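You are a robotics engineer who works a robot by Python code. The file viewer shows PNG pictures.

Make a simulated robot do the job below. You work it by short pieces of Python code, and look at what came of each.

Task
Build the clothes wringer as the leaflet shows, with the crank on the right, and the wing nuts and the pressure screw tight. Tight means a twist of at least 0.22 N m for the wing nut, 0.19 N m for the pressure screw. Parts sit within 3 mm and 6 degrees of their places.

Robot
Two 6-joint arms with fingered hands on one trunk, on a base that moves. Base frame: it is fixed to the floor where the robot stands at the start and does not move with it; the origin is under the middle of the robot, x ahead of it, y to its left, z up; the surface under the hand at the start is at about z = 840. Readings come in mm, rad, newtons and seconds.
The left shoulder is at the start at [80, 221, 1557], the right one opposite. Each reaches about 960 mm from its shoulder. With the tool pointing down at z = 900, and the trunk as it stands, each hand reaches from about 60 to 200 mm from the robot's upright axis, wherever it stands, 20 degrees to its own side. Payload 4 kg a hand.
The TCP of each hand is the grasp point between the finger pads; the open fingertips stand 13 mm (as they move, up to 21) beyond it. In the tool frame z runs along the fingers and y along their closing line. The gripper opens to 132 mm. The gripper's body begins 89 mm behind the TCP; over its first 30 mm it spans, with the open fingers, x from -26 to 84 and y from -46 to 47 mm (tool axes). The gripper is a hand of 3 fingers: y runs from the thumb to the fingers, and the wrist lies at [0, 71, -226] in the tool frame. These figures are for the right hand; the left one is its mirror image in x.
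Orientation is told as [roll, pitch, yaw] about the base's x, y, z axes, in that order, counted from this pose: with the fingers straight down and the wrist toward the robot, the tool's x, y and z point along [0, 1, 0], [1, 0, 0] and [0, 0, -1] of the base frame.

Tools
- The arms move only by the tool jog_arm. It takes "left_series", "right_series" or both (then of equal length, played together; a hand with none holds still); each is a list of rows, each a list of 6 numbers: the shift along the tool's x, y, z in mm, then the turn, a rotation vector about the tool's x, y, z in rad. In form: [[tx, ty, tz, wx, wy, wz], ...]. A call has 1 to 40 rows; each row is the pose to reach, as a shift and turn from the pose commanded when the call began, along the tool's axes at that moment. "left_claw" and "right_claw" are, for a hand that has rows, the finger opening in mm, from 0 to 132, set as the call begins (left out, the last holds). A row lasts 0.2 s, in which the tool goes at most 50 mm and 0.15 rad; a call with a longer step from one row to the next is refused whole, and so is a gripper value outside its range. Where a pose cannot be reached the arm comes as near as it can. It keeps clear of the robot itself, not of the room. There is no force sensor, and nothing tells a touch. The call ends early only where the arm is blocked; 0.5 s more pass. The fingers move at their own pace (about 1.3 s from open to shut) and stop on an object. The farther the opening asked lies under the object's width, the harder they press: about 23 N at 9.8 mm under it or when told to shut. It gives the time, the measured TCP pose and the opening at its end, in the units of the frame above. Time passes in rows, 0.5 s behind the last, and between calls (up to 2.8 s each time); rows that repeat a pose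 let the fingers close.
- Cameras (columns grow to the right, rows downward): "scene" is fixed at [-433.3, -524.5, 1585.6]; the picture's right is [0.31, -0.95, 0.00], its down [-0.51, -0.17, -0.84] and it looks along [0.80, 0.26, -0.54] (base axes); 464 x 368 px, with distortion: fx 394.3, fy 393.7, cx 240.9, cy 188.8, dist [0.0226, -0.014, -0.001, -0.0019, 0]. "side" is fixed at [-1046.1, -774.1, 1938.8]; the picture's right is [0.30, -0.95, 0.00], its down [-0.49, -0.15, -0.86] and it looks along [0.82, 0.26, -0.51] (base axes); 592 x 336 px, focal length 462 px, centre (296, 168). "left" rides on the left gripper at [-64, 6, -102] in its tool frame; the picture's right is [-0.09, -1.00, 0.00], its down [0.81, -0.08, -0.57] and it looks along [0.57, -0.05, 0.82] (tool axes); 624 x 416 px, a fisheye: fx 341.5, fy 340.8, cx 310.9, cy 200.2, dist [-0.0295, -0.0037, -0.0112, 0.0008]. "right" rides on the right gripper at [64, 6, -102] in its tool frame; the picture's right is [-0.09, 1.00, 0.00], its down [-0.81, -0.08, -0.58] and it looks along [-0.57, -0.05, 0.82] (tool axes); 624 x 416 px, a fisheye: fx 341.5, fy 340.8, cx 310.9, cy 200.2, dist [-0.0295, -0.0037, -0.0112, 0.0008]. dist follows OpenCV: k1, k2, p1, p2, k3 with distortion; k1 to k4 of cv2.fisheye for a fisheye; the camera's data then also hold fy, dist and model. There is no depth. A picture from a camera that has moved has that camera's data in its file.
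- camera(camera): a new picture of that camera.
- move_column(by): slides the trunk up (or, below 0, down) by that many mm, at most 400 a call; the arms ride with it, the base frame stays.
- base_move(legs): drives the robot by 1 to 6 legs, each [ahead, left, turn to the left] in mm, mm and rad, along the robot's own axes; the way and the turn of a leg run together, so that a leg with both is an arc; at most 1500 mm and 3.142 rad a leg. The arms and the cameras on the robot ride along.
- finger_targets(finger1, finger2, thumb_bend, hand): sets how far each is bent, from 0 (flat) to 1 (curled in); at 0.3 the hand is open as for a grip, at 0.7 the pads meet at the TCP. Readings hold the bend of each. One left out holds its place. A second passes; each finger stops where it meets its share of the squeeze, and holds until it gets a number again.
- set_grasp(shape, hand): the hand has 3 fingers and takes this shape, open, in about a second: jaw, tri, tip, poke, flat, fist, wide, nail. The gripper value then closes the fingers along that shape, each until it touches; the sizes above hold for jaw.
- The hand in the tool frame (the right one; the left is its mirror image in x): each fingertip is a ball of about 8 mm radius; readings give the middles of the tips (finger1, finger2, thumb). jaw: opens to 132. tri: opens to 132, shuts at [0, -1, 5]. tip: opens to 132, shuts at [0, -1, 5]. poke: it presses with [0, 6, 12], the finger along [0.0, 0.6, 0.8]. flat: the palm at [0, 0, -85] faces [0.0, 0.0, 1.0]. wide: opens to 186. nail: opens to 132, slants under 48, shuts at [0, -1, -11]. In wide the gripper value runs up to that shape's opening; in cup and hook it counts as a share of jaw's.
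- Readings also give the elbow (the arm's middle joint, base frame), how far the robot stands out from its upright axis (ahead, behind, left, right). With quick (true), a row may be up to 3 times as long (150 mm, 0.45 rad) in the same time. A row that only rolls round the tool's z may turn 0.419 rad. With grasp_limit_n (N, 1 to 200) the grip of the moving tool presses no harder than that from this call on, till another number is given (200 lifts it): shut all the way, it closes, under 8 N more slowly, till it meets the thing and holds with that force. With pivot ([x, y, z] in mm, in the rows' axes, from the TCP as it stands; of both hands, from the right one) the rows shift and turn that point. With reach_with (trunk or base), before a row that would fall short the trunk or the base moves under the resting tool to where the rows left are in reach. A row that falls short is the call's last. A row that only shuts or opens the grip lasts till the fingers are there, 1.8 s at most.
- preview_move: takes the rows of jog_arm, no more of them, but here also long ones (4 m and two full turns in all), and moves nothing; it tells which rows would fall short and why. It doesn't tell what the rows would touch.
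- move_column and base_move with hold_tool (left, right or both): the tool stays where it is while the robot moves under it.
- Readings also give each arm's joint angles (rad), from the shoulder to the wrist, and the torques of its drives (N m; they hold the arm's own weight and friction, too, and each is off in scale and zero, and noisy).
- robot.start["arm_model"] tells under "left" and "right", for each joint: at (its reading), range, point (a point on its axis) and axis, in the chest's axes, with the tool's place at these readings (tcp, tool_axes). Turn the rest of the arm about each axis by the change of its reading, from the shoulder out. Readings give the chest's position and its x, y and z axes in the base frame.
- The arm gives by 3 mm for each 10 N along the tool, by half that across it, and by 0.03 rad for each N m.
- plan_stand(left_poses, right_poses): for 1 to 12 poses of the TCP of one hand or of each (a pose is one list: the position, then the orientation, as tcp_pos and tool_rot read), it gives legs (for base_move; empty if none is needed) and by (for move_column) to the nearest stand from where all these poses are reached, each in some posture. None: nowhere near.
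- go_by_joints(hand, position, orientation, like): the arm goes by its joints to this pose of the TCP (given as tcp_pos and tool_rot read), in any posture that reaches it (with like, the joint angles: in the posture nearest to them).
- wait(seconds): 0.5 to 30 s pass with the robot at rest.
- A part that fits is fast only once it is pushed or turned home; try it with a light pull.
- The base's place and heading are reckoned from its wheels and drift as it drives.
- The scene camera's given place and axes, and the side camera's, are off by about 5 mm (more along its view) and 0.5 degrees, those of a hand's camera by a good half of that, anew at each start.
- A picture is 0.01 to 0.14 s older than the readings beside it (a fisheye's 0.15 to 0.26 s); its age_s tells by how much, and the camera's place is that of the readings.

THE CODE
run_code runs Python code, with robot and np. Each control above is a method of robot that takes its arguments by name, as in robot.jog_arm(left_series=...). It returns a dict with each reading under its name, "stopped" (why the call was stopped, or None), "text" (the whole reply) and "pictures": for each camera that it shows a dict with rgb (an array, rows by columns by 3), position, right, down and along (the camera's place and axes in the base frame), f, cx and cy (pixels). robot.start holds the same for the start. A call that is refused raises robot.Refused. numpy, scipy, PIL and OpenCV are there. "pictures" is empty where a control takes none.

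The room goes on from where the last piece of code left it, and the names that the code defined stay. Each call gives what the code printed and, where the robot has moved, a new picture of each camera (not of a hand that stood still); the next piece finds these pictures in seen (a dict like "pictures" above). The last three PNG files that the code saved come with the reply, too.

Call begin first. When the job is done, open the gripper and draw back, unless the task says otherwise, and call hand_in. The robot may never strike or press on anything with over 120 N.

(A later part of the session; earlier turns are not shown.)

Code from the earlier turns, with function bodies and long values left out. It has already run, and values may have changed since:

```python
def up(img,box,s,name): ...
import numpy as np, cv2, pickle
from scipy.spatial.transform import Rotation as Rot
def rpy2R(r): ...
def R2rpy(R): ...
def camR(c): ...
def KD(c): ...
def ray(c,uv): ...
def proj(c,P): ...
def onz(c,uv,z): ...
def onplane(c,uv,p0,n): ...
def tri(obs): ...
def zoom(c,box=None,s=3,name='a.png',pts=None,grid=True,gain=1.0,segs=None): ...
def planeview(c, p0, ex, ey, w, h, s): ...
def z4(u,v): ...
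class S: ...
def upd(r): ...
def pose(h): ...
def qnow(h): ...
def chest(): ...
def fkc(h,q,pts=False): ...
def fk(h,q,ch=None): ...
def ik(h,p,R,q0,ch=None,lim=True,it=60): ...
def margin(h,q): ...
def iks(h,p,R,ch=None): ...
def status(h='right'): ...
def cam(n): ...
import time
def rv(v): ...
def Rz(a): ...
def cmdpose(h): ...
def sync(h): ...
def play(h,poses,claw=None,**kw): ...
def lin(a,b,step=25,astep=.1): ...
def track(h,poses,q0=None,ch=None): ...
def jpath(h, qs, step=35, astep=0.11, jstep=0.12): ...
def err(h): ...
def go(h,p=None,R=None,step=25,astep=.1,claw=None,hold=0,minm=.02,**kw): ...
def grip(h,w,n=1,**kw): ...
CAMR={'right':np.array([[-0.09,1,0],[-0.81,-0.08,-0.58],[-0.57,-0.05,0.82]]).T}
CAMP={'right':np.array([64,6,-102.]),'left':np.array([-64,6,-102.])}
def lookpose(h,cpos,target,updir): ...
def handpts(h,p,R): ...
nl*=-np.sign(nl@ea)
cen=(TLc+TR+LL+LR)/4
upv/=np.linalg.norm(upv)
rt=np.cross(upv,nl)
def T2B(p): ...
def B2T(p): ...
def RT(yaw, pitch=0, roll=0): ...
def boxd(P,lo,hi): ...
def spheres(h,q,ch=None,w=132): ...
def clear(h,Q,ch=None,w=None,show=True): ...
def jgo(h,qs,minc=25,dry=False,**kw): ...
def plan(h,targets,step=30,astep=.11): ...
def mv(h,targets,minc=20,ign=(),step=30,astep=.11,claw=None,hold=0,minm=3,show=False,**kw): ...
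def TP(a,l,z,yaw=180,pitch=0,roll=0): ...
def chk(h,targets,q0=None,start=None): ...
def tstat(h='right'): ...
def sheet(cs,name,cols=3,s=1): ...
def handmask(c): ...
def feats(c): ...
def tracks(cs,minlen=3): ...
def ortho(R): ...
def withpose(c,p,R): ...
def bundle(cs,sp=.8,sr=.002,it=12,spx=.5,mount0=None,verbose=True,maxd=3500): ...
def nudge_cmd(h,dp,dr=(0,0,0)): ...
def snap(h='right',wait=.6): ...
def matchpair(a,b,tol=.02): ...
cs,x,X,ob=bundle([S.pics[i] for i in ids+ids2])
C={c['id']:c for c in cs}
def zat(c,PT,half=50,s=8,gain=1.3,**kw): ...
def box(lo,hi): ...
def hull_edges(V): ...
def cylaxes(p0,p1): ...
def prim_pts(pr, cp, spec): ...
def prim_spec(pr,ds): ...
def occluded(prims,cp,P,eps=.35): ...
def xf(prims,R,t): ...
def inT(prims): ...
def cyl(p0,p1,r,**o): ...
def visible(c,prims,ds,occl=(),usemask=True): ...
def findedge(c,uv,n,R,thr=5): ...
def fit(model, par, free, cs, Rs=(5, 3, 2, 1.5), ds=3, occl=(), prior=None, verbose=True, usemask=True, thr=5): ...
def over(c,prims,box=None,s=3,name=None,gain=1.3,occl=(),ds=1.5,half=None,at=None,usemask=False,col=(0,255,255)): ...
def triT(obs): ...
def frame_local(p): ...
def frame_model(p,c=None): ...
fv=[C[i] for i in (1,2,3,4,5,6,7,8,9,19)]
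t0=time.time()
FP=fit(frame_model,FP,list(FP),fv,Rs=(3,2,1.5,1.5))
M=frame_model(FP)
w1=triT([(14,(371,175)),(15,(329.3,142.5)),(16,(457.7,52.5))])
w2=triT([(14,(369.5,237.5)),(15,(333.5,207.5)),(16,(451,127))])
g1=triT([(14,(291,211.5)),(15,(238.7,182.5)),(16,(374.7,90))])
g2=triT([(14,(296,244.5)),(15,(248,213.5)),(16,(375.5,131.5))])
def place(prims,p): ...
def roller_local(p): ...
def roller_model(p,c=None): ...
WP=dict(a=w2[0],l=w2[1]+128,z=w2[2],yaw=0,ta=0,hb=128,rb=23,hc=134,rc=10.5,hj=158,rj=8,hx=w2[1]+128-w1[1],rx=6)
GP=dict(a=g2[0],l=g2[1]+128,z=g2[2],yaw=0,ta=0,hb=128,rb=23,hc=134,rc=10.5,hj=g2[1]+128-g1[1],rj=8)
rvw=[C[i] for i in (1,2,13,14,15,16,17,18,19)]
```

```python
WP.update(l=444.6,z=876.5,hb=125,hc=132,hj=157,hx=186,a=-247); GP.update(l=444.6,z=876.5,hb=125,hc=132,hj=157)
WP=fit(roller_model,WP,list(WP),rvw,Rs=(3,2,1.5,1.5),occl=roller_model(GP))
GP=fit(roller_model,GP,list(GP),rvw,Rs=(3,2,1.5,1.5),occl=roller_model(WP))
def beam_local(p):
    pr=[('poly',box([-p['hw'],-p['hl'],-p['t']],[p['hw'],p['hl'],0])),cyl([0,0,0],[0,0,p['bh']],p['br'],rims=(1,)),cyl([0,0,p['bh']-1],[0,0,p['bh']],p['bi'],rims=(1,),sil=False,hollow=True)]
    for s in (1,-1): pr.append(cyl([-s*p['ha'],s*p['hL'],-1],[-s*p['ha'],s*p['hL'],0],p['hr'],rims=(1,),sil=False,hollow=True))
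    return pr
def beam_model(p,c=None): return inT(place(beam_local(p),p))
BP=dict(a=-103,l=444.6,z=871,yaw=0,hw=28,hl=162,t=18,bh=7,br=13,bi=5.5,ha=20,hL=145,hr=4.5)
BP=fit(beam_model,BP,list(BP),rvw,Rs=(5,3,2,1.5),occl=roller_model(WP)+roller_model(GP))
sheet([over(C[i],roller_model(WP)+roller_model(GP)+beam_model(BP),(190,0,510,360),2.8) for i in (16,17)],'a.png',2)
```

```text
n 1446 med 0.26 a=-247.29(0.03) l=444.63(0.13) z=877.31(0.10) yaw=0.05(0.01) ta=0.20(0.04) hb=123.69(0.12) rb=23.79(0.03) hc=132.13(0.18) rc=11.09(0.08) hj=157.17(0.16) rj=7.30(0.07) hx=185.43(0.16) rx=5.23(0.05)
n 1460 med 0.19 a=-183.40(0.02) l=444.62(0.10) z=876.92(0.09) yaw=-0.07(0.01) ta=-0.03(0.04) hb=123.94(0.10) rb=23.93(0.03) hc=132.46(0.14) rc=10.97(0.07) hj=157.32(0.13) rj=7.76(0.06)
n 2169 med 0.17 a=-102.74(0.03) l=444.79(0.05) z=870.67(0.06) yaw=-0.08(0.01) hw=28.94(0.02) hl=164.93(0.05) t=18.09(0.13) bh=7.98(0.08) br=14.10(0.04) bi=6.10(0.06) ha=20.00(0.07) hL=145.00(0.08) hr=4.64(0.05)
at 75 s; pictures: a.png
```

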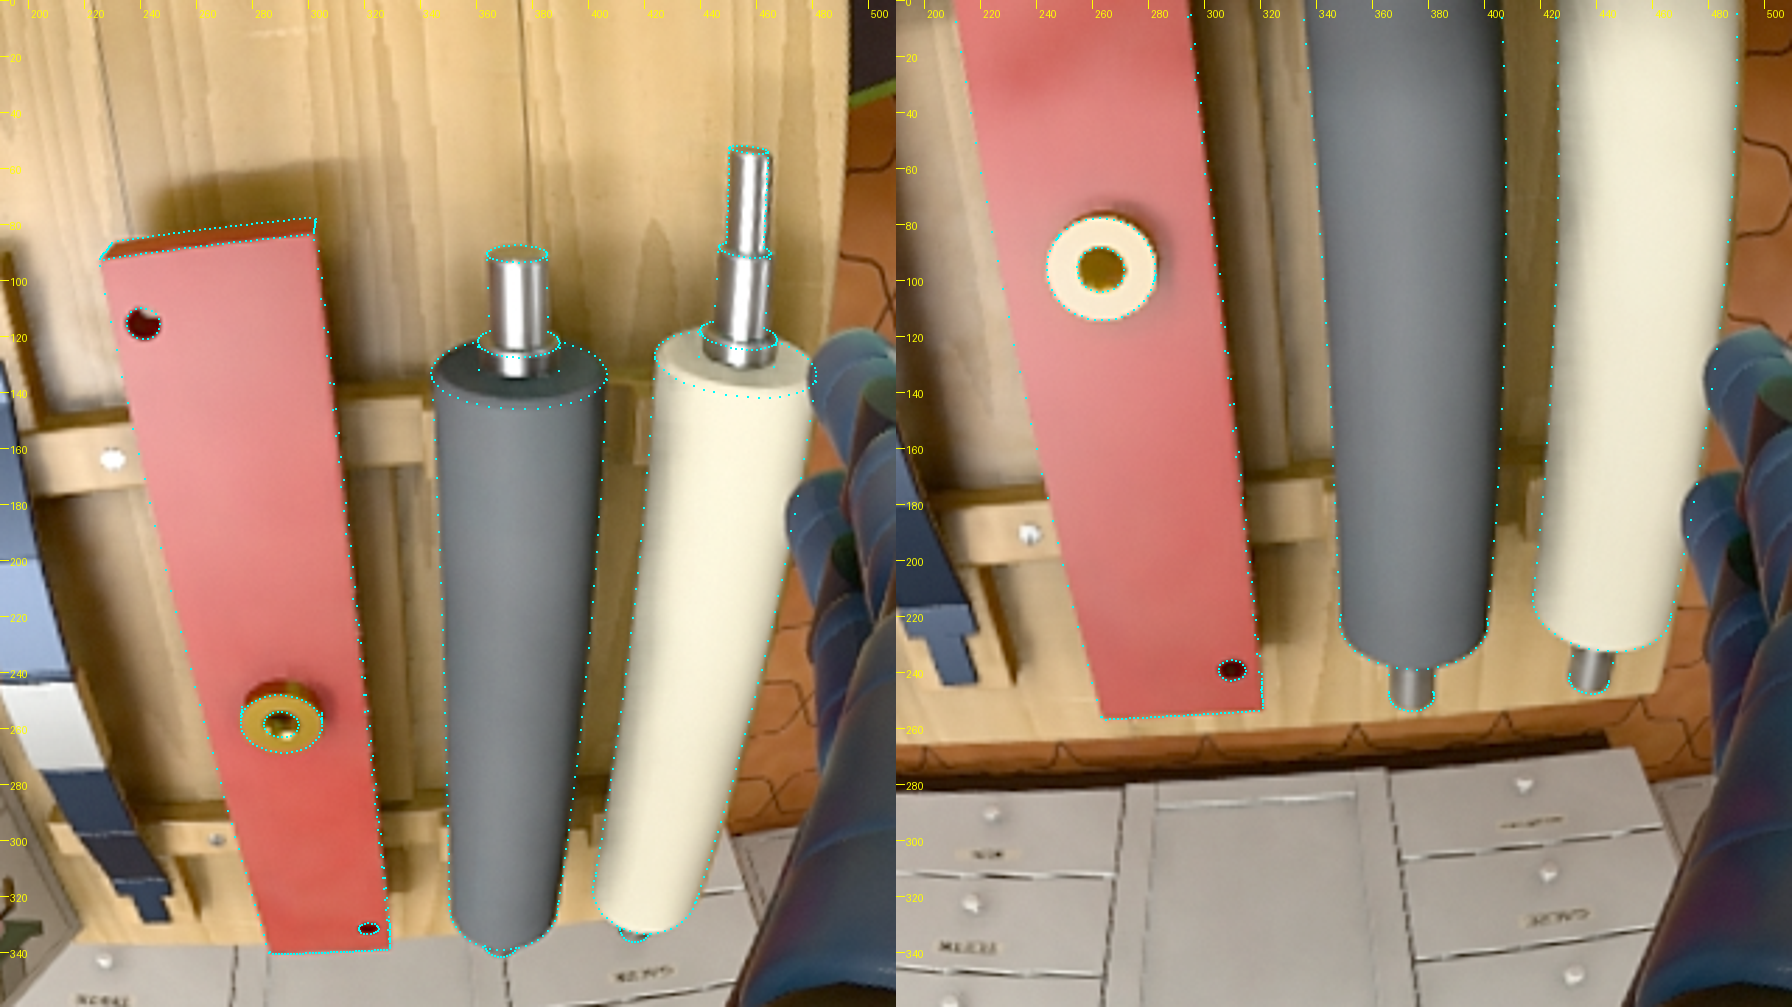

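```python
S.obs.update({'table':([-302,-330,700],[235,650,839]),'parts':([-275,255,839],[-5,615,902]),'postL':([-32,135,839],[32,155,1127]),'postR':([-32,-155,839],[32,-135,1127])})
print(B2T(fk('right',qnow('right'))[0]),B2T(pose('right')[0]),chest()[0],S.r['trunk travel left (down, up)'])
def chz(z): 
    c,Cc=chest(); return (np.array([c[0],c[1],z]),Cc)
print('z axis',RT(180,35)[:,2]@Rz(S.TH),RT(0,-35)[:,2]@Rz(S.TH),RT(0,35)[:,2]@Rz(S.TH))
for h,yaw,sg in (('right',180,1),('left',0,-1)):
    for cz in (1580,1480,1400):
        for P,t in (([-247,444.6,877],35),([-247,444.6,1000],35),([-150,200,1160],20),([0,0,1160],20),([0,0,1160],0),([0,0,968],20),([0,0,968],0)):
            p,R=TP(*P,yaw,sg*t)
            q,e1,e2=ik(h,p,R,[-.7,.3,0,1.3,-.6,-1.2,-2] if h=='right' else [0,.2,0,1.5,0,-1.5,0],chz(cz))
            print(h,cz,P,t,q,'%.2f'%margin(h,q),'' if e1<1 and e2<.01 else 'NO')
```

```text
[-161.4   296.74 1053.28] [-159.13  299.61 1052.9 ] [ -79.7 -167.1 1580.2] [-833.0, 7.0]
z axis [ 0.57 -0.   -0.82] [ 0.57 -0.   -0.82] [-0.57  0.   -0.82]
right 1580 [-247, 444.6, 877] 35 [-1.11  0.76  0.    0.03 -1.4  -1.32 -0.82] 0.00 NO
right 1580 [-247, 444.6, 1000] 35 [-1.11  0.56  0.    0.71 -1.33 -1.44 -1.29] 0.57 
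right 1580 [-150, 200, 1160] 20 [-0.65 -0.01  0.    2.12 -0.86 -1.46 -2.29] 0.44 
right 1580 [0, 0, 1160] 20 [ 0.1  -0.04  0.    2.15 -0.3  -1.1  -2.85] 0.15 
right 1580 [0, 0, 1160] 0 [ 0.16  0.18  0.    2.   -0.16 -1.51 -2.94] 0.06 
right 1580 [0, 0, 968] 20 [ 0.1  -0.11  0.    1.65 -0.5  -0.57 -2.56] 0.45 
right 1580 [0, 0, 968] 0 [ 0.16  0.07  0.    1.57 -0.2  -0.96 -2.84] 0.17 
right 1480 [-247, 444.6, 877] 35 [-1.11  0.63  0.    0.5  -1.35 -1.41 -1.16] 0.46 
right 1480 [-247, 444.6, 1000] 35 [-1.11  0.47  0.    1.16 -1.3  -1.53 -1.64] 0.47 
right 1480 [-150, 200, 1160] 20 [-0.65  0.15  0.    2.28 -0.86 -1.67 -2.53] 0.29 
right 1480 [0, 0, 1160] 20 [ 0.1   0.13  0.    2.3  -0.27 -1.41 -2.94] 0.06 
right 1480 [0, 0, 1160] 0 [ 0.16  0.35  0.    2.12 -0.16 -1.79 -2.98] 0.02 
right 1480 [0, 0, 968] 20 [ 0.1  -0.11  0.    1.94 -0.36 -0.84 -2.74] 0.26 
right 1480 [0, 0, 968] 0 [ 0.16  0.09  0.    1.83 -0.17 -1.25 -2.89] 0.11 
right 1400 [-247, 444.6, 877] 35 [-1.11  0.48  0.    1.01 -1.31 -1.5  -1.51] 0.51 
right 1400 [-247, 444.6, 1000] 35 [-1.11  0.48  0.    1.37 -1.3  -1.59 -1.86] 0.42 
right 1400 [-150, 200, 1160] 20 [-0.65  0.33  0.    2.34 -0.89 -1.83 -2.73] 0.18 
right 1400 [0, 0, 1160] 20 [ 0.1   0.32  0.    2.37 -0.26 -1.66 -3.  ] 0.00 
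right 1400 [0, 0, 1160] 0 [ 0.16  0.53  0.    2.16 -0.18 -2.   -3.  ] 0.00 NO
right 1400 [0, 0, 968] 20 [ 0.1  -0.05  0.    2.12 -0.3  -1.07 -2.84] 0.17 
right 1400 [0, 0, 968] 0 [ 0.16  0.17  0.    1.98 -0.16 -1.47 -2.93] 0.07 
left 1580 [-247, 444.6, 877] 35 [ 0.   -0.04  0.    1.42 -0.04 -1.46 -0.41] 0.55 
left 1580 [-247, 444.6, 1000] 35 [ 0.   -0.08  0.    1.83 -0.04 -1.83 -0.42] 0.18 
left 1580 [-150, 200, 1160] 20 [-0.61  0.4   0.    1.82  0.13 -2.01  0.3 ] 0.00 NO
left 1580 [0, 0, 1160] 20 [-0.86  1.19  0.    0.25  0.15 -1.76  0.46] 0.21 NO
left 1580 [0, 0, 1160] 0 [-0.81  1.31  0.    0.03  0.25 -1.84  0.42] 0.00 NO
left 1580 [0, 0, 968] 20 [-0.86  0.87  0.    0.43  0.14 -1.62  0.43] 0.39 NO
left 1580 [0, 0, 968] 0 [-0.81  0.9   0.    0.43  0.22 -1.98  0.39] 0.03 NO
left 1480 [-247, 444.6, 877] 35 [ 0.   -0.09  0.    1.76 -0.04 -1.76 -0.42] 0.25 
left 1480 [-247, 444.6, 1000] 35 [ 0.   -0.03  0.    2.07 -0.04 -2.01 -0.43] 0.00 NO
left 1480 [-150, 200, 1160] 20 [-0.53  0.59  0.    2.11  0.43 -2.01  0.55] 0.00 NO
left 1480 [0, 0, 1160] 20 [-0.86  1.14  0.    0.65  0.17 -2.01  0.52] 0.00 NO
left 1480 [0, 0, 1160] 0 [-0.81  1.39  0.    0.17  0.32 -1.95  0.49] 0.05 NO
left 1480 [0, 0, 968] 20 [-0.86  0.92  0.    0.56  0.15 -1.8   0.46] 0.21 NO
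left 1480 [0, 0, 968] 0 [-0.81  1.01  0.    0.43  0.25 -2.01  0.43] 0.00 NO
left 1400 [-247, 444.6, 877] 35 [ 0.   -0.06  0.    1.97 -0.04 -1.99 -0.43] 0.02 
left 1400 [-247, 444.6, 1000] 35 [ 0.    0.08  0.    2.26 -0.05 -2.01 -0.45] 0.00 NO
left 1400 [-150, 200, 1160] 20 [-0.42  0.84  0.    1.95  1.07 -2.01  1.09] 0.00 NO
left 1400 [0, 0, 1160] 20 [-0.86  1.23  0.    0.72  0.19 -2.01  0.55] 0.00 NO
left 1400 [0, 0, 1160] 0 [-0.81  1.34  0.    0.48  0.36 -2.01  0.59] 0.00 NO
left 1400 [0, 0, 968] 20 [-0.86  1.21  0.    0.19  0.15 -1.71  0.45] 0.15 NO
left 1400 [0, 0, 968] 0 [-0.81  1.29  0.    0.03  0.25 -1.84  0.41] 0.00 NO
at 75 s; pictures: none, as the robot has not moved
```

```python
S.mount={'right':x[:6].copy(),'left':np.zeros(6)}
lib10=r'''
def corr(c):
    m=S.mount[c['hand']]; R=ortho(camR(c)); return withpose(c,c['position']+R@m[:3],R@rv(m[3:]))
def toolof(c):
    # tool pose that goes with a corrected camera
    m=S.mount[c['hand']]; R=camR(c)@rv(m[3:]).T; p=c['position']-R@m[:3]; Rt=R@S.CR[c['hand']].T
    return p-Rt@S.CP[c['hand']],Rt
def column(by):
    r=upd(robot.move_column(by=float(by)))
    for h in S.cmd: S.cmd[h]=(S.cmd[h][0]+[0,0,by],S.cmd[h][1])
    upd(robot.wait(seconds=.6)); print('chest',S.r['chest position'])
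def tips(h): p,R=pose(h); return B2T(p+np.array(S.r[h+'_fingertips'])@R.T)
'''
open('lib10.py','w').write(lib10); exec(lib10)
pp=[c['tool'][1].T@(c['position']-c['tool'][0]) for c in S.pics.values()]
RR=Rot.from_matrix([c['tool'][1].T@camR(c) for c in S.pics.values()]).mean().as_matrix()
print(np.mean(pp,0),np.std(pp,0),np.round(RR,4))
S.CP={'right':np.mean(pp,0),'left':CAMP['left']}; S.CR={'right':RR,'left':ortho(CAMR['left'])}
sync('left'); jgo('left',[[0.75,-0.1,0,2.2,0,-1.3,0]]); tstat('left')
mv('right',TP(-230,380,1120,180,15)); column(-110); tstat()
chk('right',[TP(-300,444.6,960,180,35),TP(-247,444.6,877,180,35)])
```

```text
[  64.52    6.07 -101.46] [0.94 0.57 1.05] [[-0.09 -0.81 -0.57]
 [ 1.   -0.08 -0.05]
 [ 0.   -0.58  0.82]]
{'table': 181, 'parts': 167, 'small': 442, 'postL': 537, 'postR': 671, 'tray': 524, 'crank': 747, 'leaf': 450, 'other': 184, 'lim': 36}
left t=78 T [-423.    795.07 1259.  ] err [1.63 0.71 1.98] [-0.18  0.16  0.22] w 132.1 q [ 0.75 -0.11  0.    2.21  0.   -1.31  0.  ] tau [-0.25  7.35  0.98  8.77 -0.17  0.54 -0.03]
chest [-79.1, -166.3, 1471.0]
right t=83 T [-230.3   380.28 1010.2 ] err [-0.3   0.28  0.2 ] [-0.06 -0.18 -0.04] w 131.8 q [-0.95  0.32  0.    1.6  -0.93 -1.61 -1.98] tau [ 1.81 16.42  2.31  9.64 -0.49  0.56 -0.06]
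[-300.   444.6  960. ] [-1.21  0.47  0.    1.06 -1.31 -1.6  -1.52] lim 40 other -29
[-247.   444.6  877. ] [-1.11  0.59  0.    0.6  -1.34 -1.43 -1.22] lim 44 other -9
at 83 s; pictures: scene, right, left, side
```

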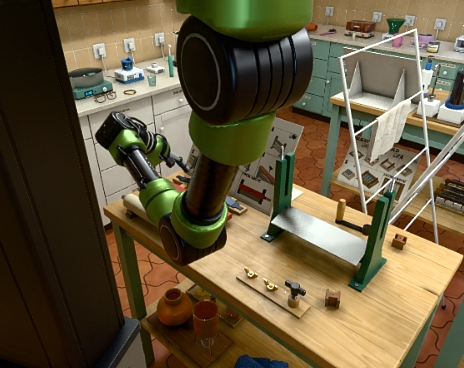

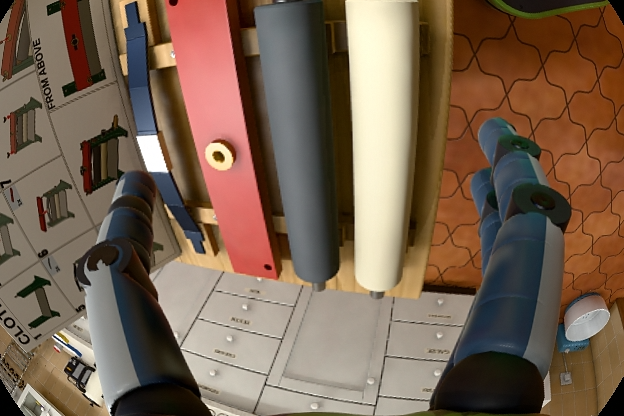

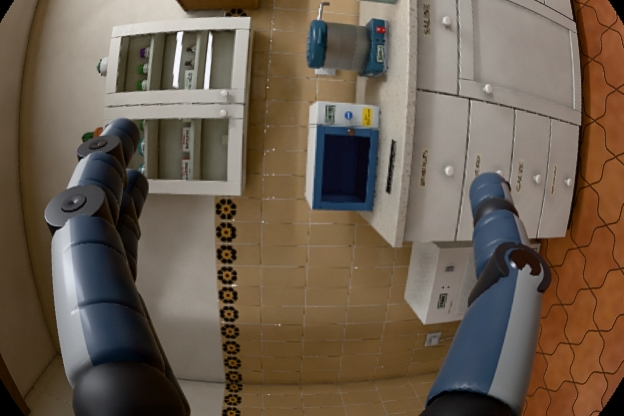

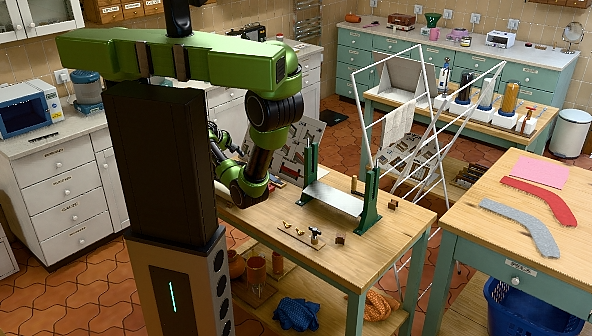

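```python
jgo('left',[[1.4,-0.1,0,2.2,0,-1.3,0]]); tstat('left')
chk('right',[TP(-280,444.6,925,180,35),TP(-247,444.6,877,180,35)])
zt=RT(180,35)[:,2]@Rz(S.TH)
Pw=np.array([WP['a'],444.6,877.0])+zt*1.0
mv('right',TP(*(Pw-zt*60),180,35),claw=57,ign=('parts',)); tstat(); print(S.r['right_fingertips'],tips('right'))
c=corr(snap()); p,R=toolof(c)
M=roller_model(WP)+roller_model(GP)+beam_model(BP)
im=over(c,M,s=2.5); im.save('a.png')
zoom(c,(180,60,460,330),4,'b.png',pts=proj(c,p+np.array(S.r['right_fingertips']+[[0,0,0]])@R.T),gain=1.6)
```

```text
{'table': 303, 'parts': 287, 'small': 390, 'postL': 545, 'postR': 669, 'tray': 505, 'crank': 741, 'leaf': 525, 'other': 91, 'lim': 35}
left t=85 T [-761.96  825.08 1150.5 ] err [ 2.5  -0.29  3.72] [-0.1   0.09 -0.01] w 132.1 q [ 1.4  -0.1   0.    2.22  0.   -1.31 -0.  ] tau [ 0.19  6.99  1.24  8.65 -0.15  0.66  0.  ]
[-280.   444.6  925. ] [-1.17  0.5   0.    0.92 -1.31 -1.53 -1.42] lim 44 other 39
[-247.   444.6  877. ] [-1.11  0.59  0.    0.6  -1.34 -1.43 -1.22] lim 52 table -6
right t=87 T [-282.13  443.18  925.1 ] err [-1.   -1.42 -0.23] [-0.   -0.07 -0.08] w 60.0 q [-1.18  0.48  0.    0.94 -1.31 -1.55 -1.42] tau [ 1.98 18.32  2.54  9.65 -0.62  0.14 -0.02]
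[[11.8, 38.9, 4.7], [-11.4, 39.4, 5.2], [-0.3, -38.2, 3.3]] [[-311.28  431.42  898.9 ]
 [-311.37  454.62  898.21]
 [-248.97  443.43  944.35]]
at 87 s; pictures: scene, right, left, side, a.png, b.png
```

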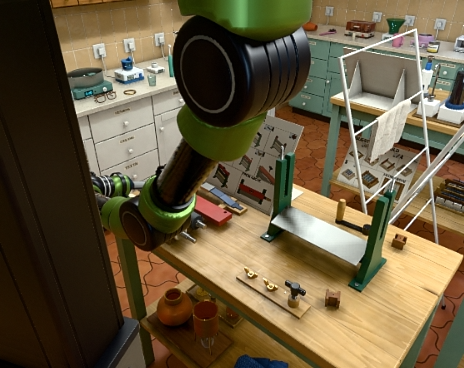

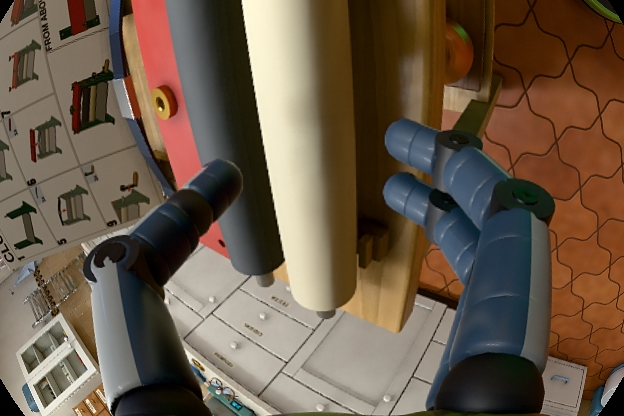

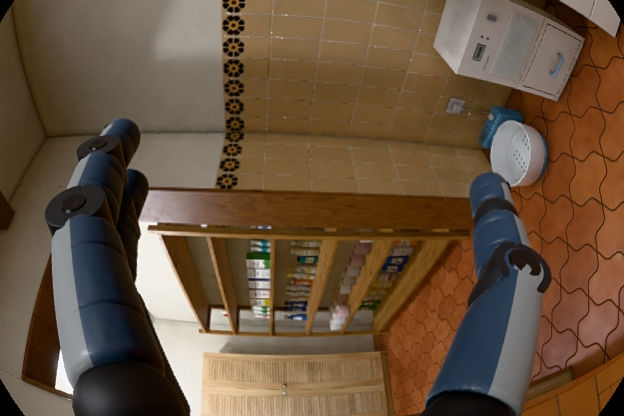

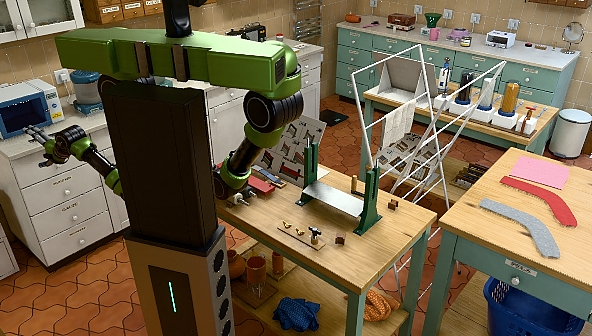

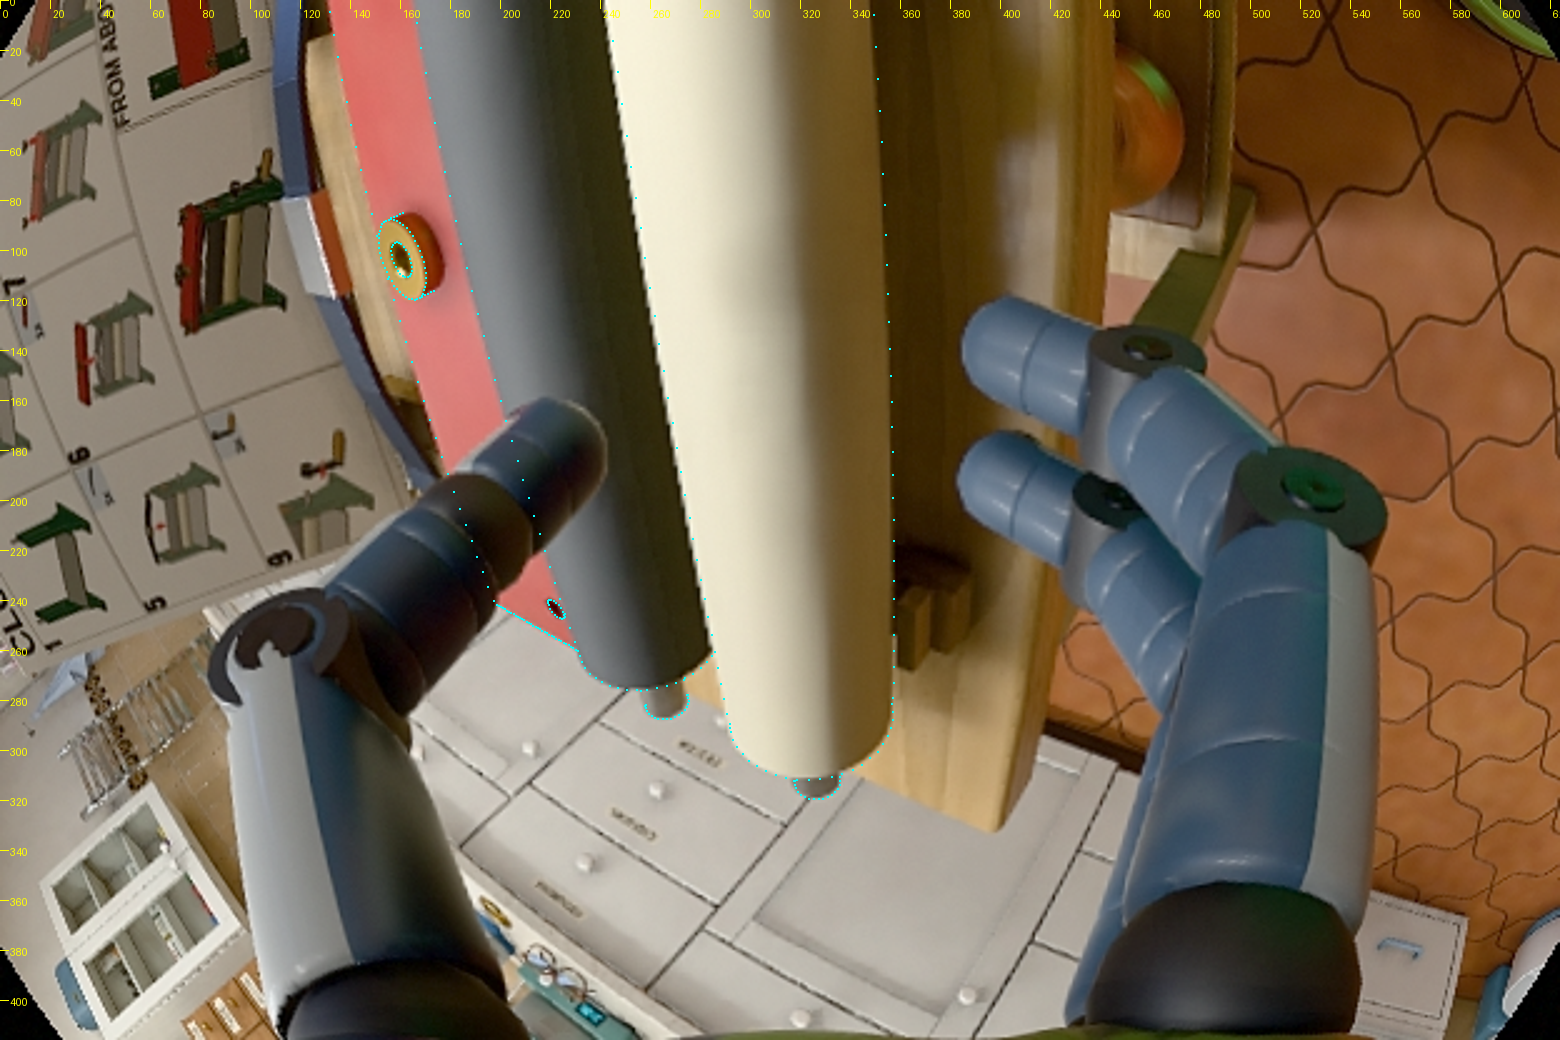

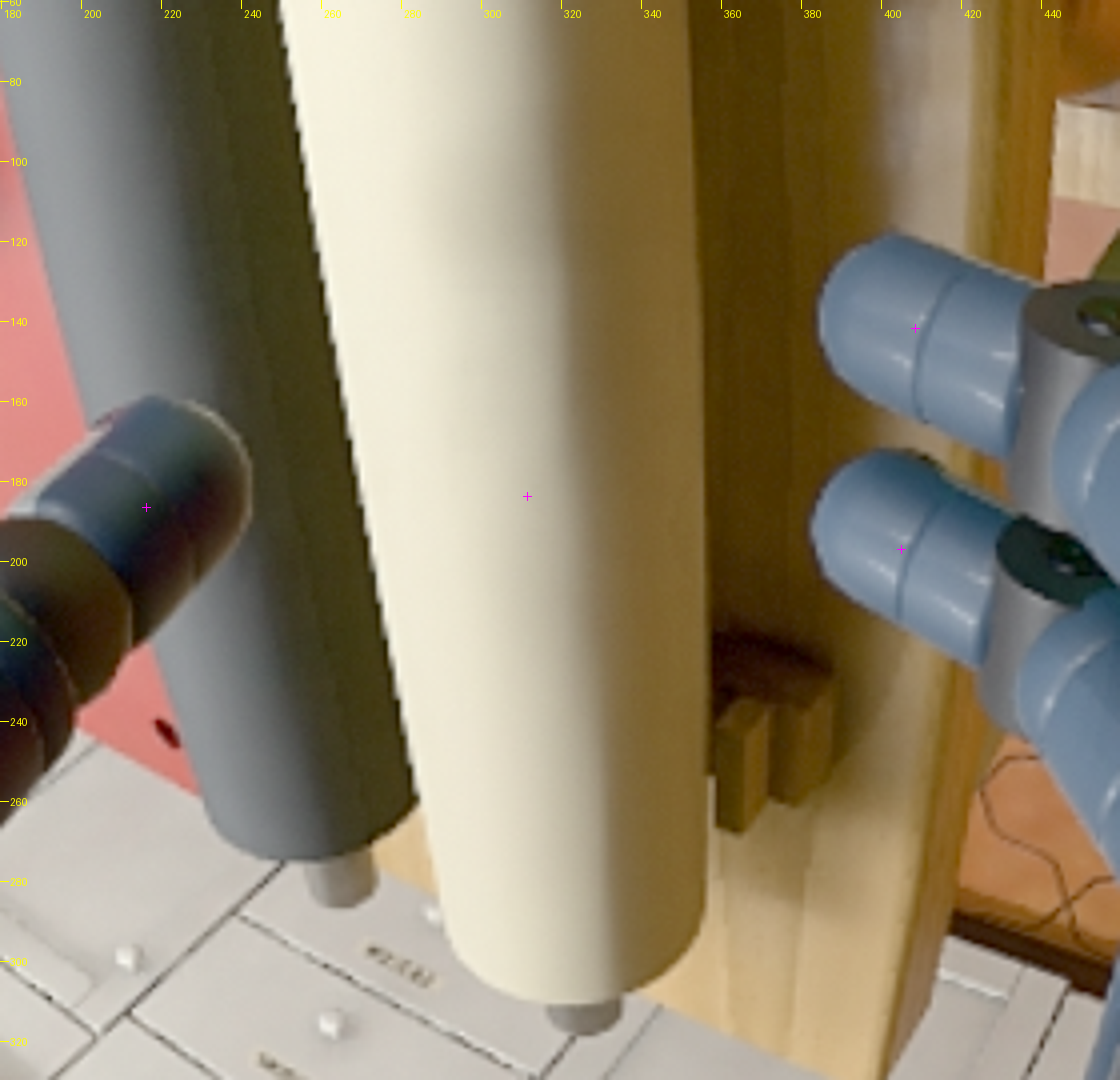

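```python
lib11=r'''
def localize(c,prims,sp=1.0,sr=.12,Rs=(3,2,1.5),occl=(),verbose=False,usemask=False,ds=3):
    # refine the camera pose against fixed models (base frame)
    c0=c['position'].copy(); Rb=Rz(S.TH)
    def D(p): 
        R=rv(Rb@np.radians([p['rx'],p['ry'],p['rz']])); return R,c0+Rb@np.array([p['x'],p['y'],p['z']])
    def model(p,cc):
        R,t=D(p); return xf(prims,R.T,c0-R.T@t)
    p=dict(x=0,y=0,z=0,rx=0,ry=0,rz=0)
    p=fit(model,p,list(p),[c],Rs=Rs,ds=ds,occl=occl,prior=dict(x=sp/4,y=sp/4,z=sp/4,rx=sr/4,ry=sr/4,rz=sr/4),verbose=verbose,usemask=usemask)
    R,t=D(p); return withpose(c,t,R@camR(c))
def perr(c):
    p,R=toolof(c); pc,Rc=c['cmd']; e=(p-pc)@Rz(S.TH); w=np.degrees(Rot.from_matrix(R@Rc.T).as_rotvec()@Rz(S.TH))
    print('tool T',B2T(p),'minus cmd',e,w); return e,w
'''
open('lib11.py','w').write(lib11); exec(lib11)
perr(c); c=localize(c,M,verbose=True); perr(c); print(S.r['right_width'])
Pw=np.array([WP['a'],444.6,877.0])-zt*2.0
mv('right',TP(*(Pw-zt*15),180,35),step=10,ign=('parts','table')); c=localize(corr(snap()),M,verbose=True); perr(c); tstat(); print(tips('right'))
over(c,M,s=2.5,name='a.png')
```

```text
tool T [-282.25  443.45  924.86] minus cmd [-1.12 -1.15 -0.47] [-0.01  0.1  -0.06]
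n 263 med 0.19 x=-0.79(0.09) y=0.12(0.15) z=0.02(0.11) rx=0.01(0.02) ry=0.02(0.02) rz=0.02(0.02)
tool T [-283.1   443.6   924.86] minus cmd [-1.97 -1.   -0.47] [-0.    0.12 -0.04]
55.9
n 233 med 0.2 x=0.45(0.08) y=-0.74(0.14) z=-0.29(0.09) rx=-0.03(0.02) ry=-0.01(0.02) rz=-0.05(0.02)
tool T [-257.6   444.43  890.46] minus cmd [-0.56 -0.17 -0.47] [-0.01  0.11 -0.08]
right t=90 T [-256.2   443.17  891.2 ] err [ 0.84 -1.43  0.27] [ 0.05 -0.12 -0.1 ] w 56.5 q [-1.13  0.54  0.    0.74 -1.33 -1.47 -1.3 ] tau [ 1.66 19.03  2.34  9.04 -0.75 -0.2  -0.11]
[[-283.02  431.14  866.72]
 [-282.96  455.64  866.38]
 [-223.93  443.4   909.12]]
at 90 s; pictures: scene, right, side, a.png
```

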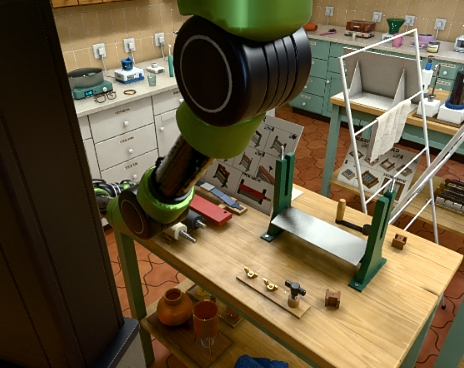

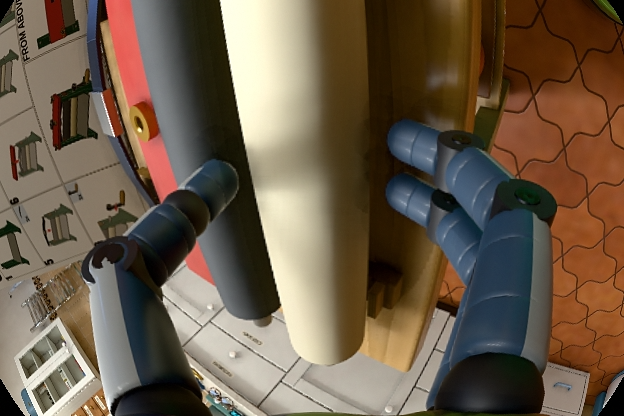

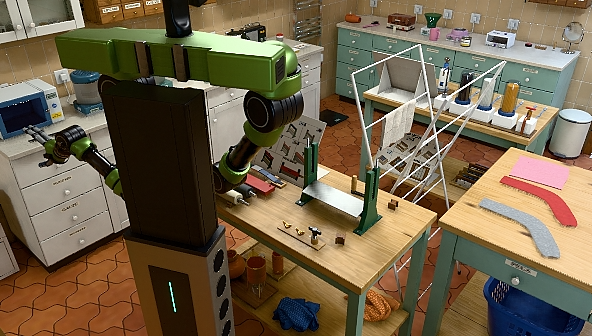

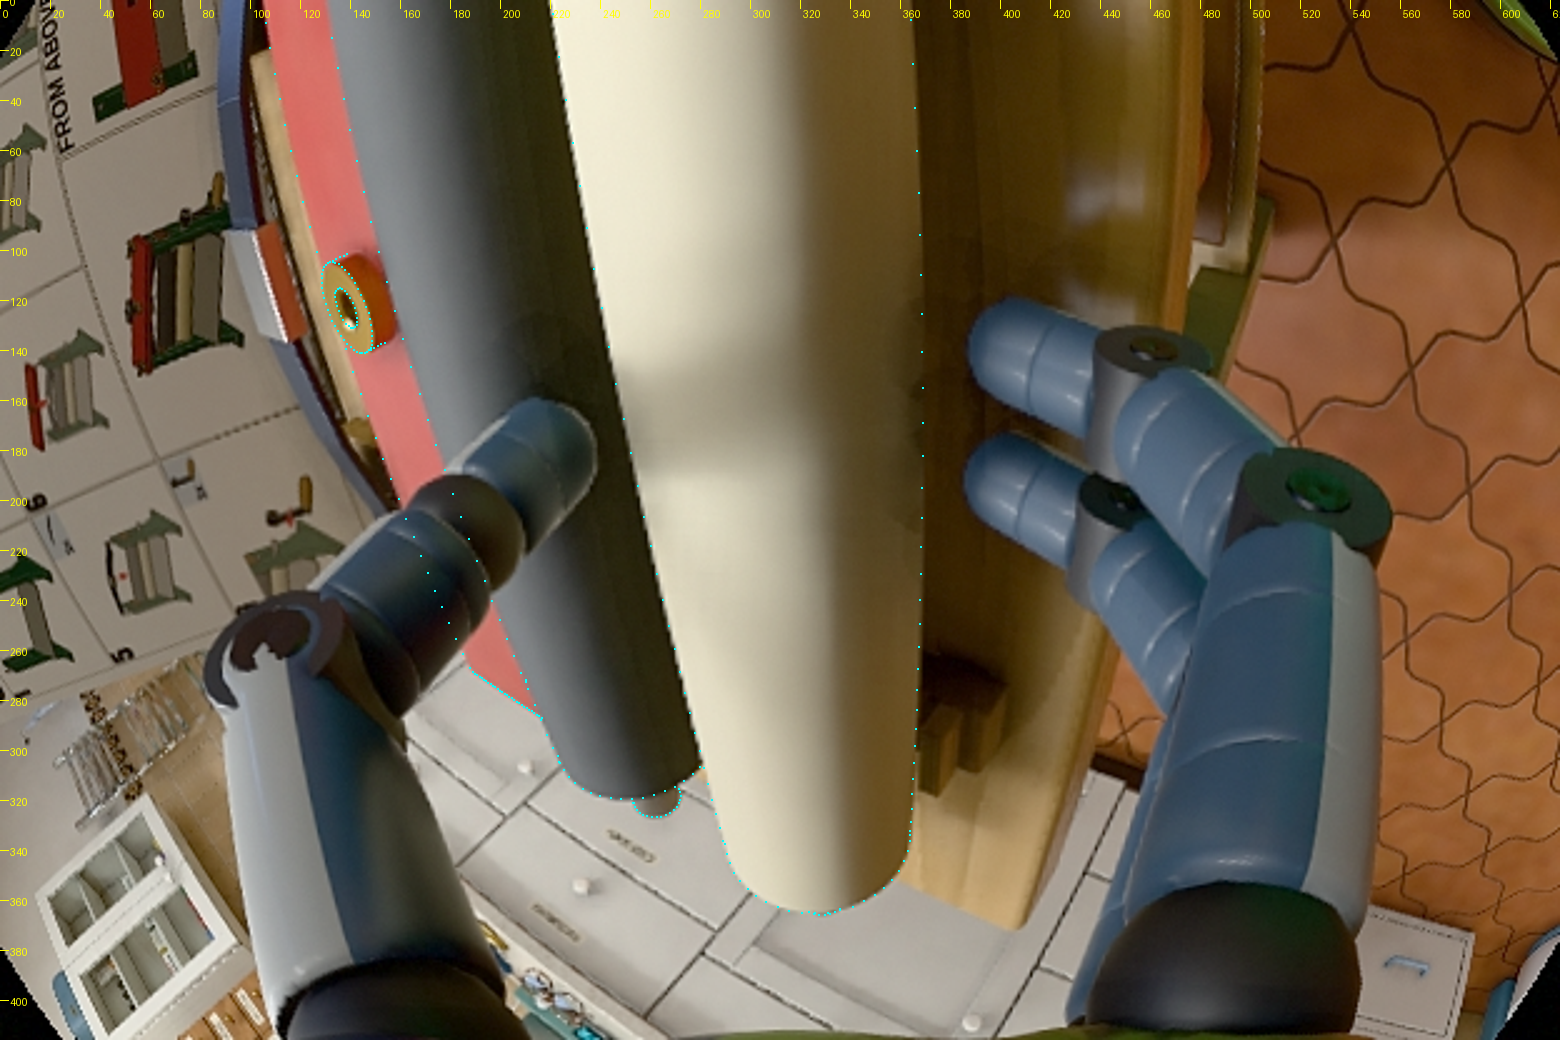

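```python
Pw=np.array([WP['a']+.5,441.5,877.0])-zt*1.5
mv('right',TP(*Pw,180,35),step=5,ign=('parts','table')); tstat()
tau0=np.array(S.r['right_joint torques'])
grip('right',30,2); tstat(); print(S.r['right_fingertips'])
cg=snap()
mv('right',TP(*(Pw+[-3,0,30]),180,35),step=6,ign=('parts','table')); c=corr(snap()); tstat(); print(S.r['right_fingertips'])
sheet([cg,c],'a.png',2,1.5)
```

```text
right t=91 T [-247.4   440.98  877.9 ] err [ 0.24 -0.52 -0.33] [ 0.05 -0.12 -0.1 ] w 56.5 q [-1.11  0.56  0.    0.67 -1.34 -1.44 -1.25] tau [ 2.32 19.29  2.23  9.09 -0.79 -0.08 -0.06]
width 43.2 bend [0.57, 0.57, 0.57]
right t=92 T [-246.22  440.51  877.1 ] err [ 1.43 -0.99 -1.13] [-0.05 -0.07 -0.05] w 43.2 q [-1.11  0.56  0.    0.67 -1.34 -1.44 -1.25] tau [ 0.24 19.67  2.57  8.51 -0.23 -0.25 -0.15]
[[12.8, 29.0, 4.0], [-12.0, 28.8, 4.7], [0.4, -29.3, 2.8]]
right t=95 T [-250.33  441.46  908.1 ] err [ 0.31 -0.04 -0.13] [-0.19 -0.06 -0.21] w 42.9 q [-1.12  0.5   0.    0.87 -1.32 -1.48 -1.38] tau [ 1.92 24.62  2.28 11.51 -2.97 -0.49  0.  ]
[[12.8, 29.0, 4.0], [-11.7, 29.9, 5.0], [-0.1, -28.3, 2.9]]
at 95 s; pictures: scene, right, side, a.png
```

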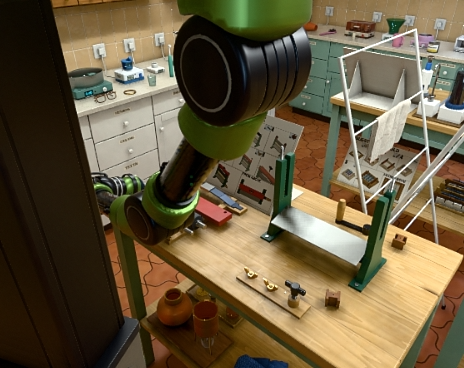

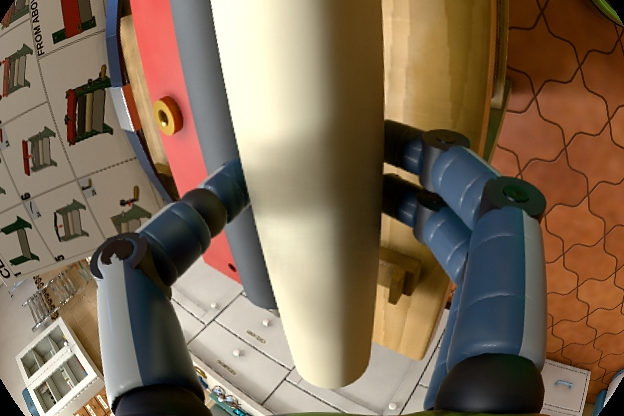

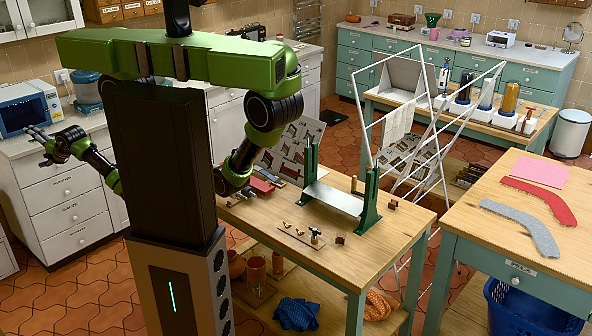

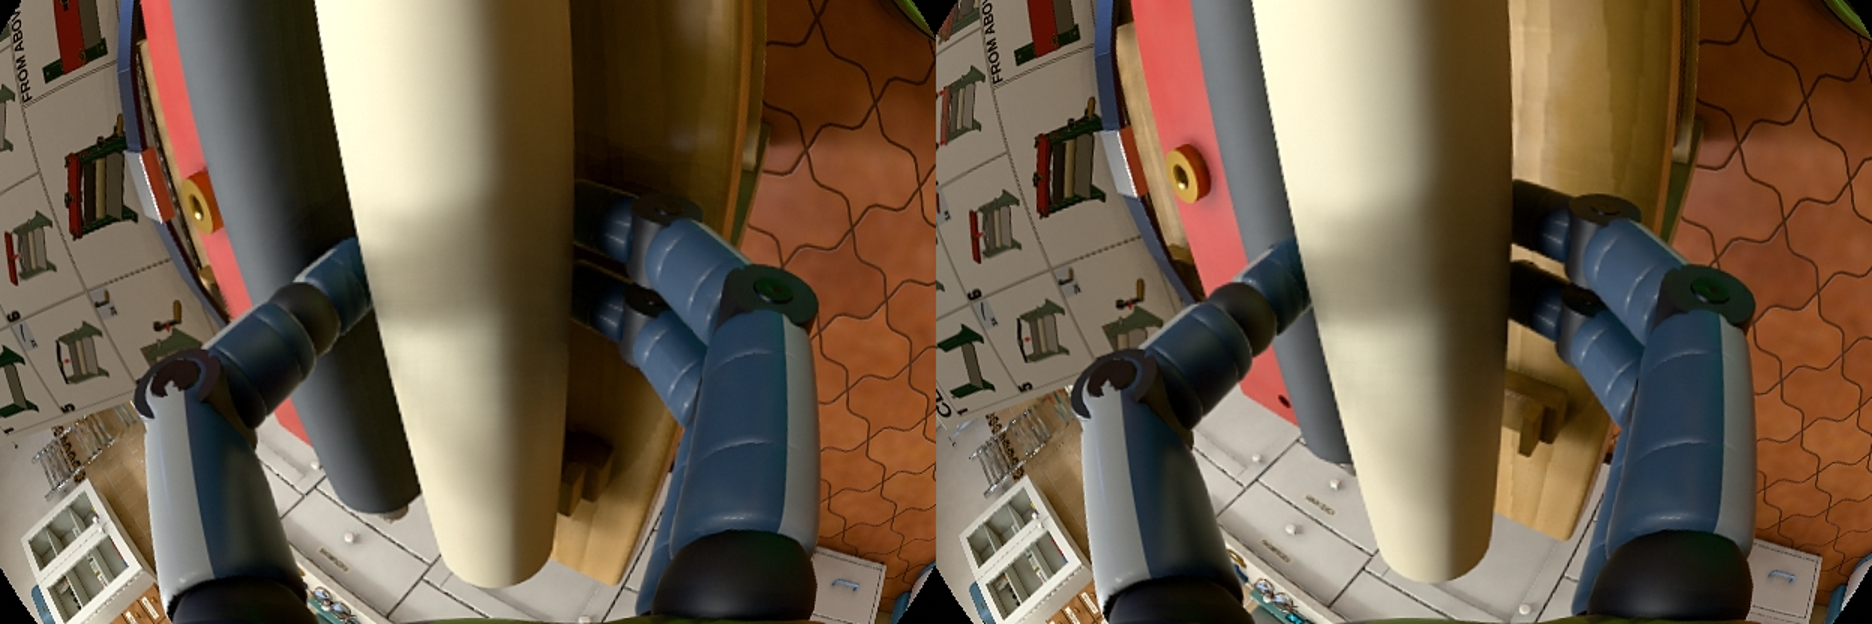

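```python
lib12=r'''
def relpose(p,Rn): return rv(np.radians([p['rx'],p['ry'],p['rz']]))@Rn,np.array([p['x'],p['y'],p['z']])
def inhand(local,Rn):
    def model(p,c):
        pt,Rt=toolof(c) if 'held' not in c else c['held']; R,t=relpose(p,Rn); return xf(local,Rt@R,pt+Rt@t)
    return model
def toolfor(p,Rn,PT,Rpart=np.eye(3)):
    # tool pose that puts the held part at PT (table frame) with orientation Rpart (table frame)
    R,t=relpose(p,Rn); Rt=Rz(S.TH)@Rpart@R.T; return T2B(PT)-Rt@t,Rt
def partpose(p,Rn,tool):
    R,t=relpose(p,Rn); Rp=Rz(S.TH).T@tool[1]@R
    return B2T(tool[0]+tool[1]@t),Rp
'''
open('lib12.py','w').write(lib12); exec(lib12)
WP.update(hb=124,rb=23.9,rj=8,rx=6); GP.update(hb=124,rb=23.9,rj=8)
Rn=RT(180).T@Rz(S.TH); print(Rn)
hm=inhand(roller_local(WP),Rn)
H0=dict(x=-3,y=0,z=1.5,rx=0,ry=0,rz=0)
Hg=fit(hm,H0,['x','y','z','ry','rz'],[corr(cg)],Rs=(6,4,2,1.5))
Hw=fit(hm,Hg,['x','y','z','ry','rz'],[c],Rs=(8,5,3,2,1.5))
over(c,hm(Hw,c),s=2,name='a.png')
```

```text
[[-0. -1.  0.]
 [-1.  0.  0.]
 [ 0.  0. -1.]]
n 83 med 0.14 x=-2.89(0.72) y=0.73(0.03) z=-0.90(0.12) ry=-0.02(0.12) rz=-0.00(0.03)
n 85 med 0.16 x=-2.30(0.74) y=1.33(0.03) z=-0.71(0.12) ry=0.94(0.12) rz=-0.05(0.03)
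at 95 s; pictures: a.png
```

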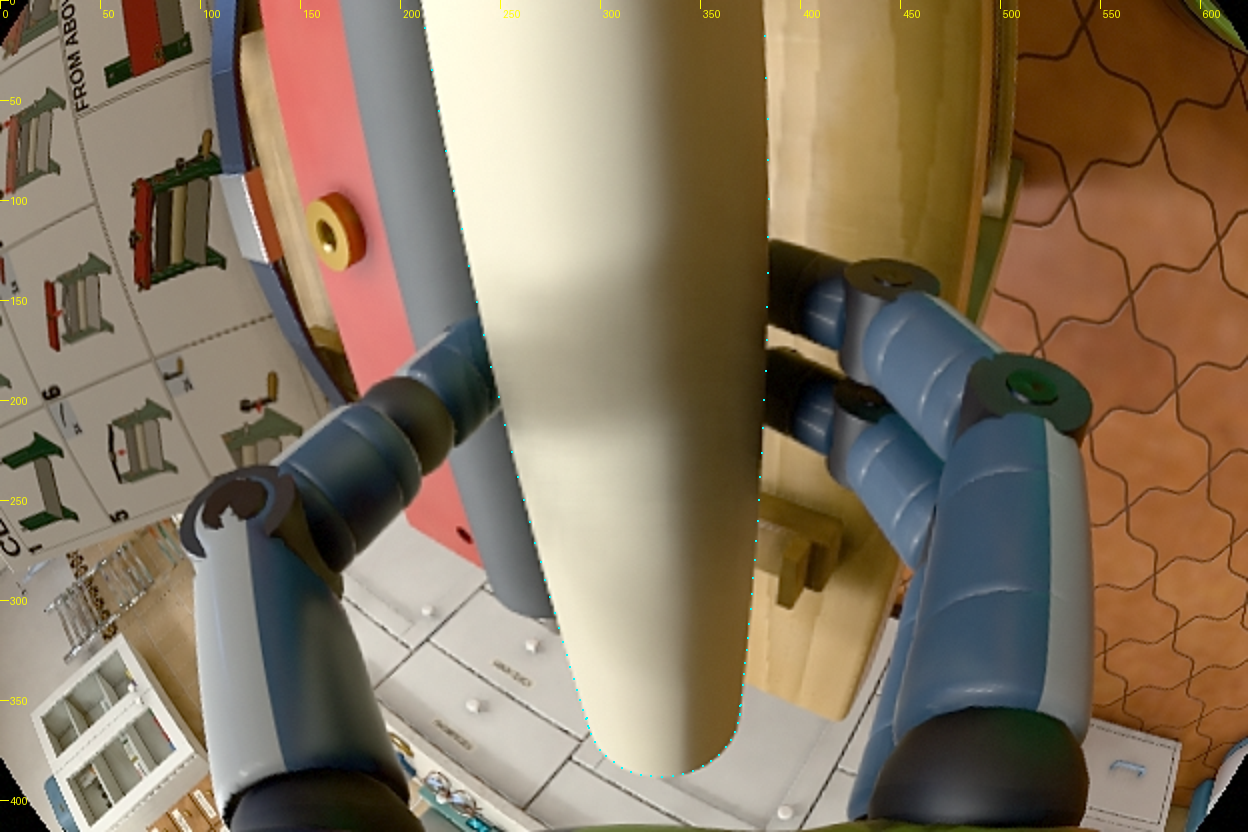

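```python
mv('right',[TP(-250,435,960,180,30),TP(-230,340,1040,180,15)],step=15,astep=.05,ign=('parts','table'))
column(110)
c=corr(snap()); Hw=fit(hm,Hw,['x','y','z','ry','rz'],[c],Rs=(8,5,3,2,1.5)); tstat()
tg=[TP(-170,200,1160,180,15),TP(-110,0,1160,180,15),TP(0,0,1160,180,15),TP(0,0,968,180,15)]
chk('right',tg)
```

```text
chest [-79.0, -164.7, 1580.1]
n 84 med 0.14 x=-2.95(0.73) y=0.83(0.03) z=-0.09(0.13) ry=1.58(0.12) rz=-0.02(0.03)
right t=101 T [-231.34  340.61 1149.9 ] err [-1.34  0.61 -0.1 ] [-0.22 -0.13  0.09] w 42.4 q [-0.93  0.25  0.    1.8  -0.93 -1.67 -2.09] tau [ 2.04 19.17  2.37 12.33 -1.77  1.55 -0.1 ]
[-170.  200. 1160.] [-0.65 -0.01  0.    2.15 -0.79 -1.55 -2.32] lim 35 postL 114
[-110.   -0. 1160.] [-0.   -0.26  0.    2.4  -0.35 -1.24 -2.78] lim 16 postL 84
[   0.    0. 1160.] [ 0.12  0.02  0.    2.13 -0.25 -1.21 -2.89] lim 11 postL 115
[  0.   0. 968.] [ 0.12 -0.08  0.    1.65 -0.38 -0.67 -2.67] lim 13 tray -3
at 101 s; pictures: scene, right, left, side
```

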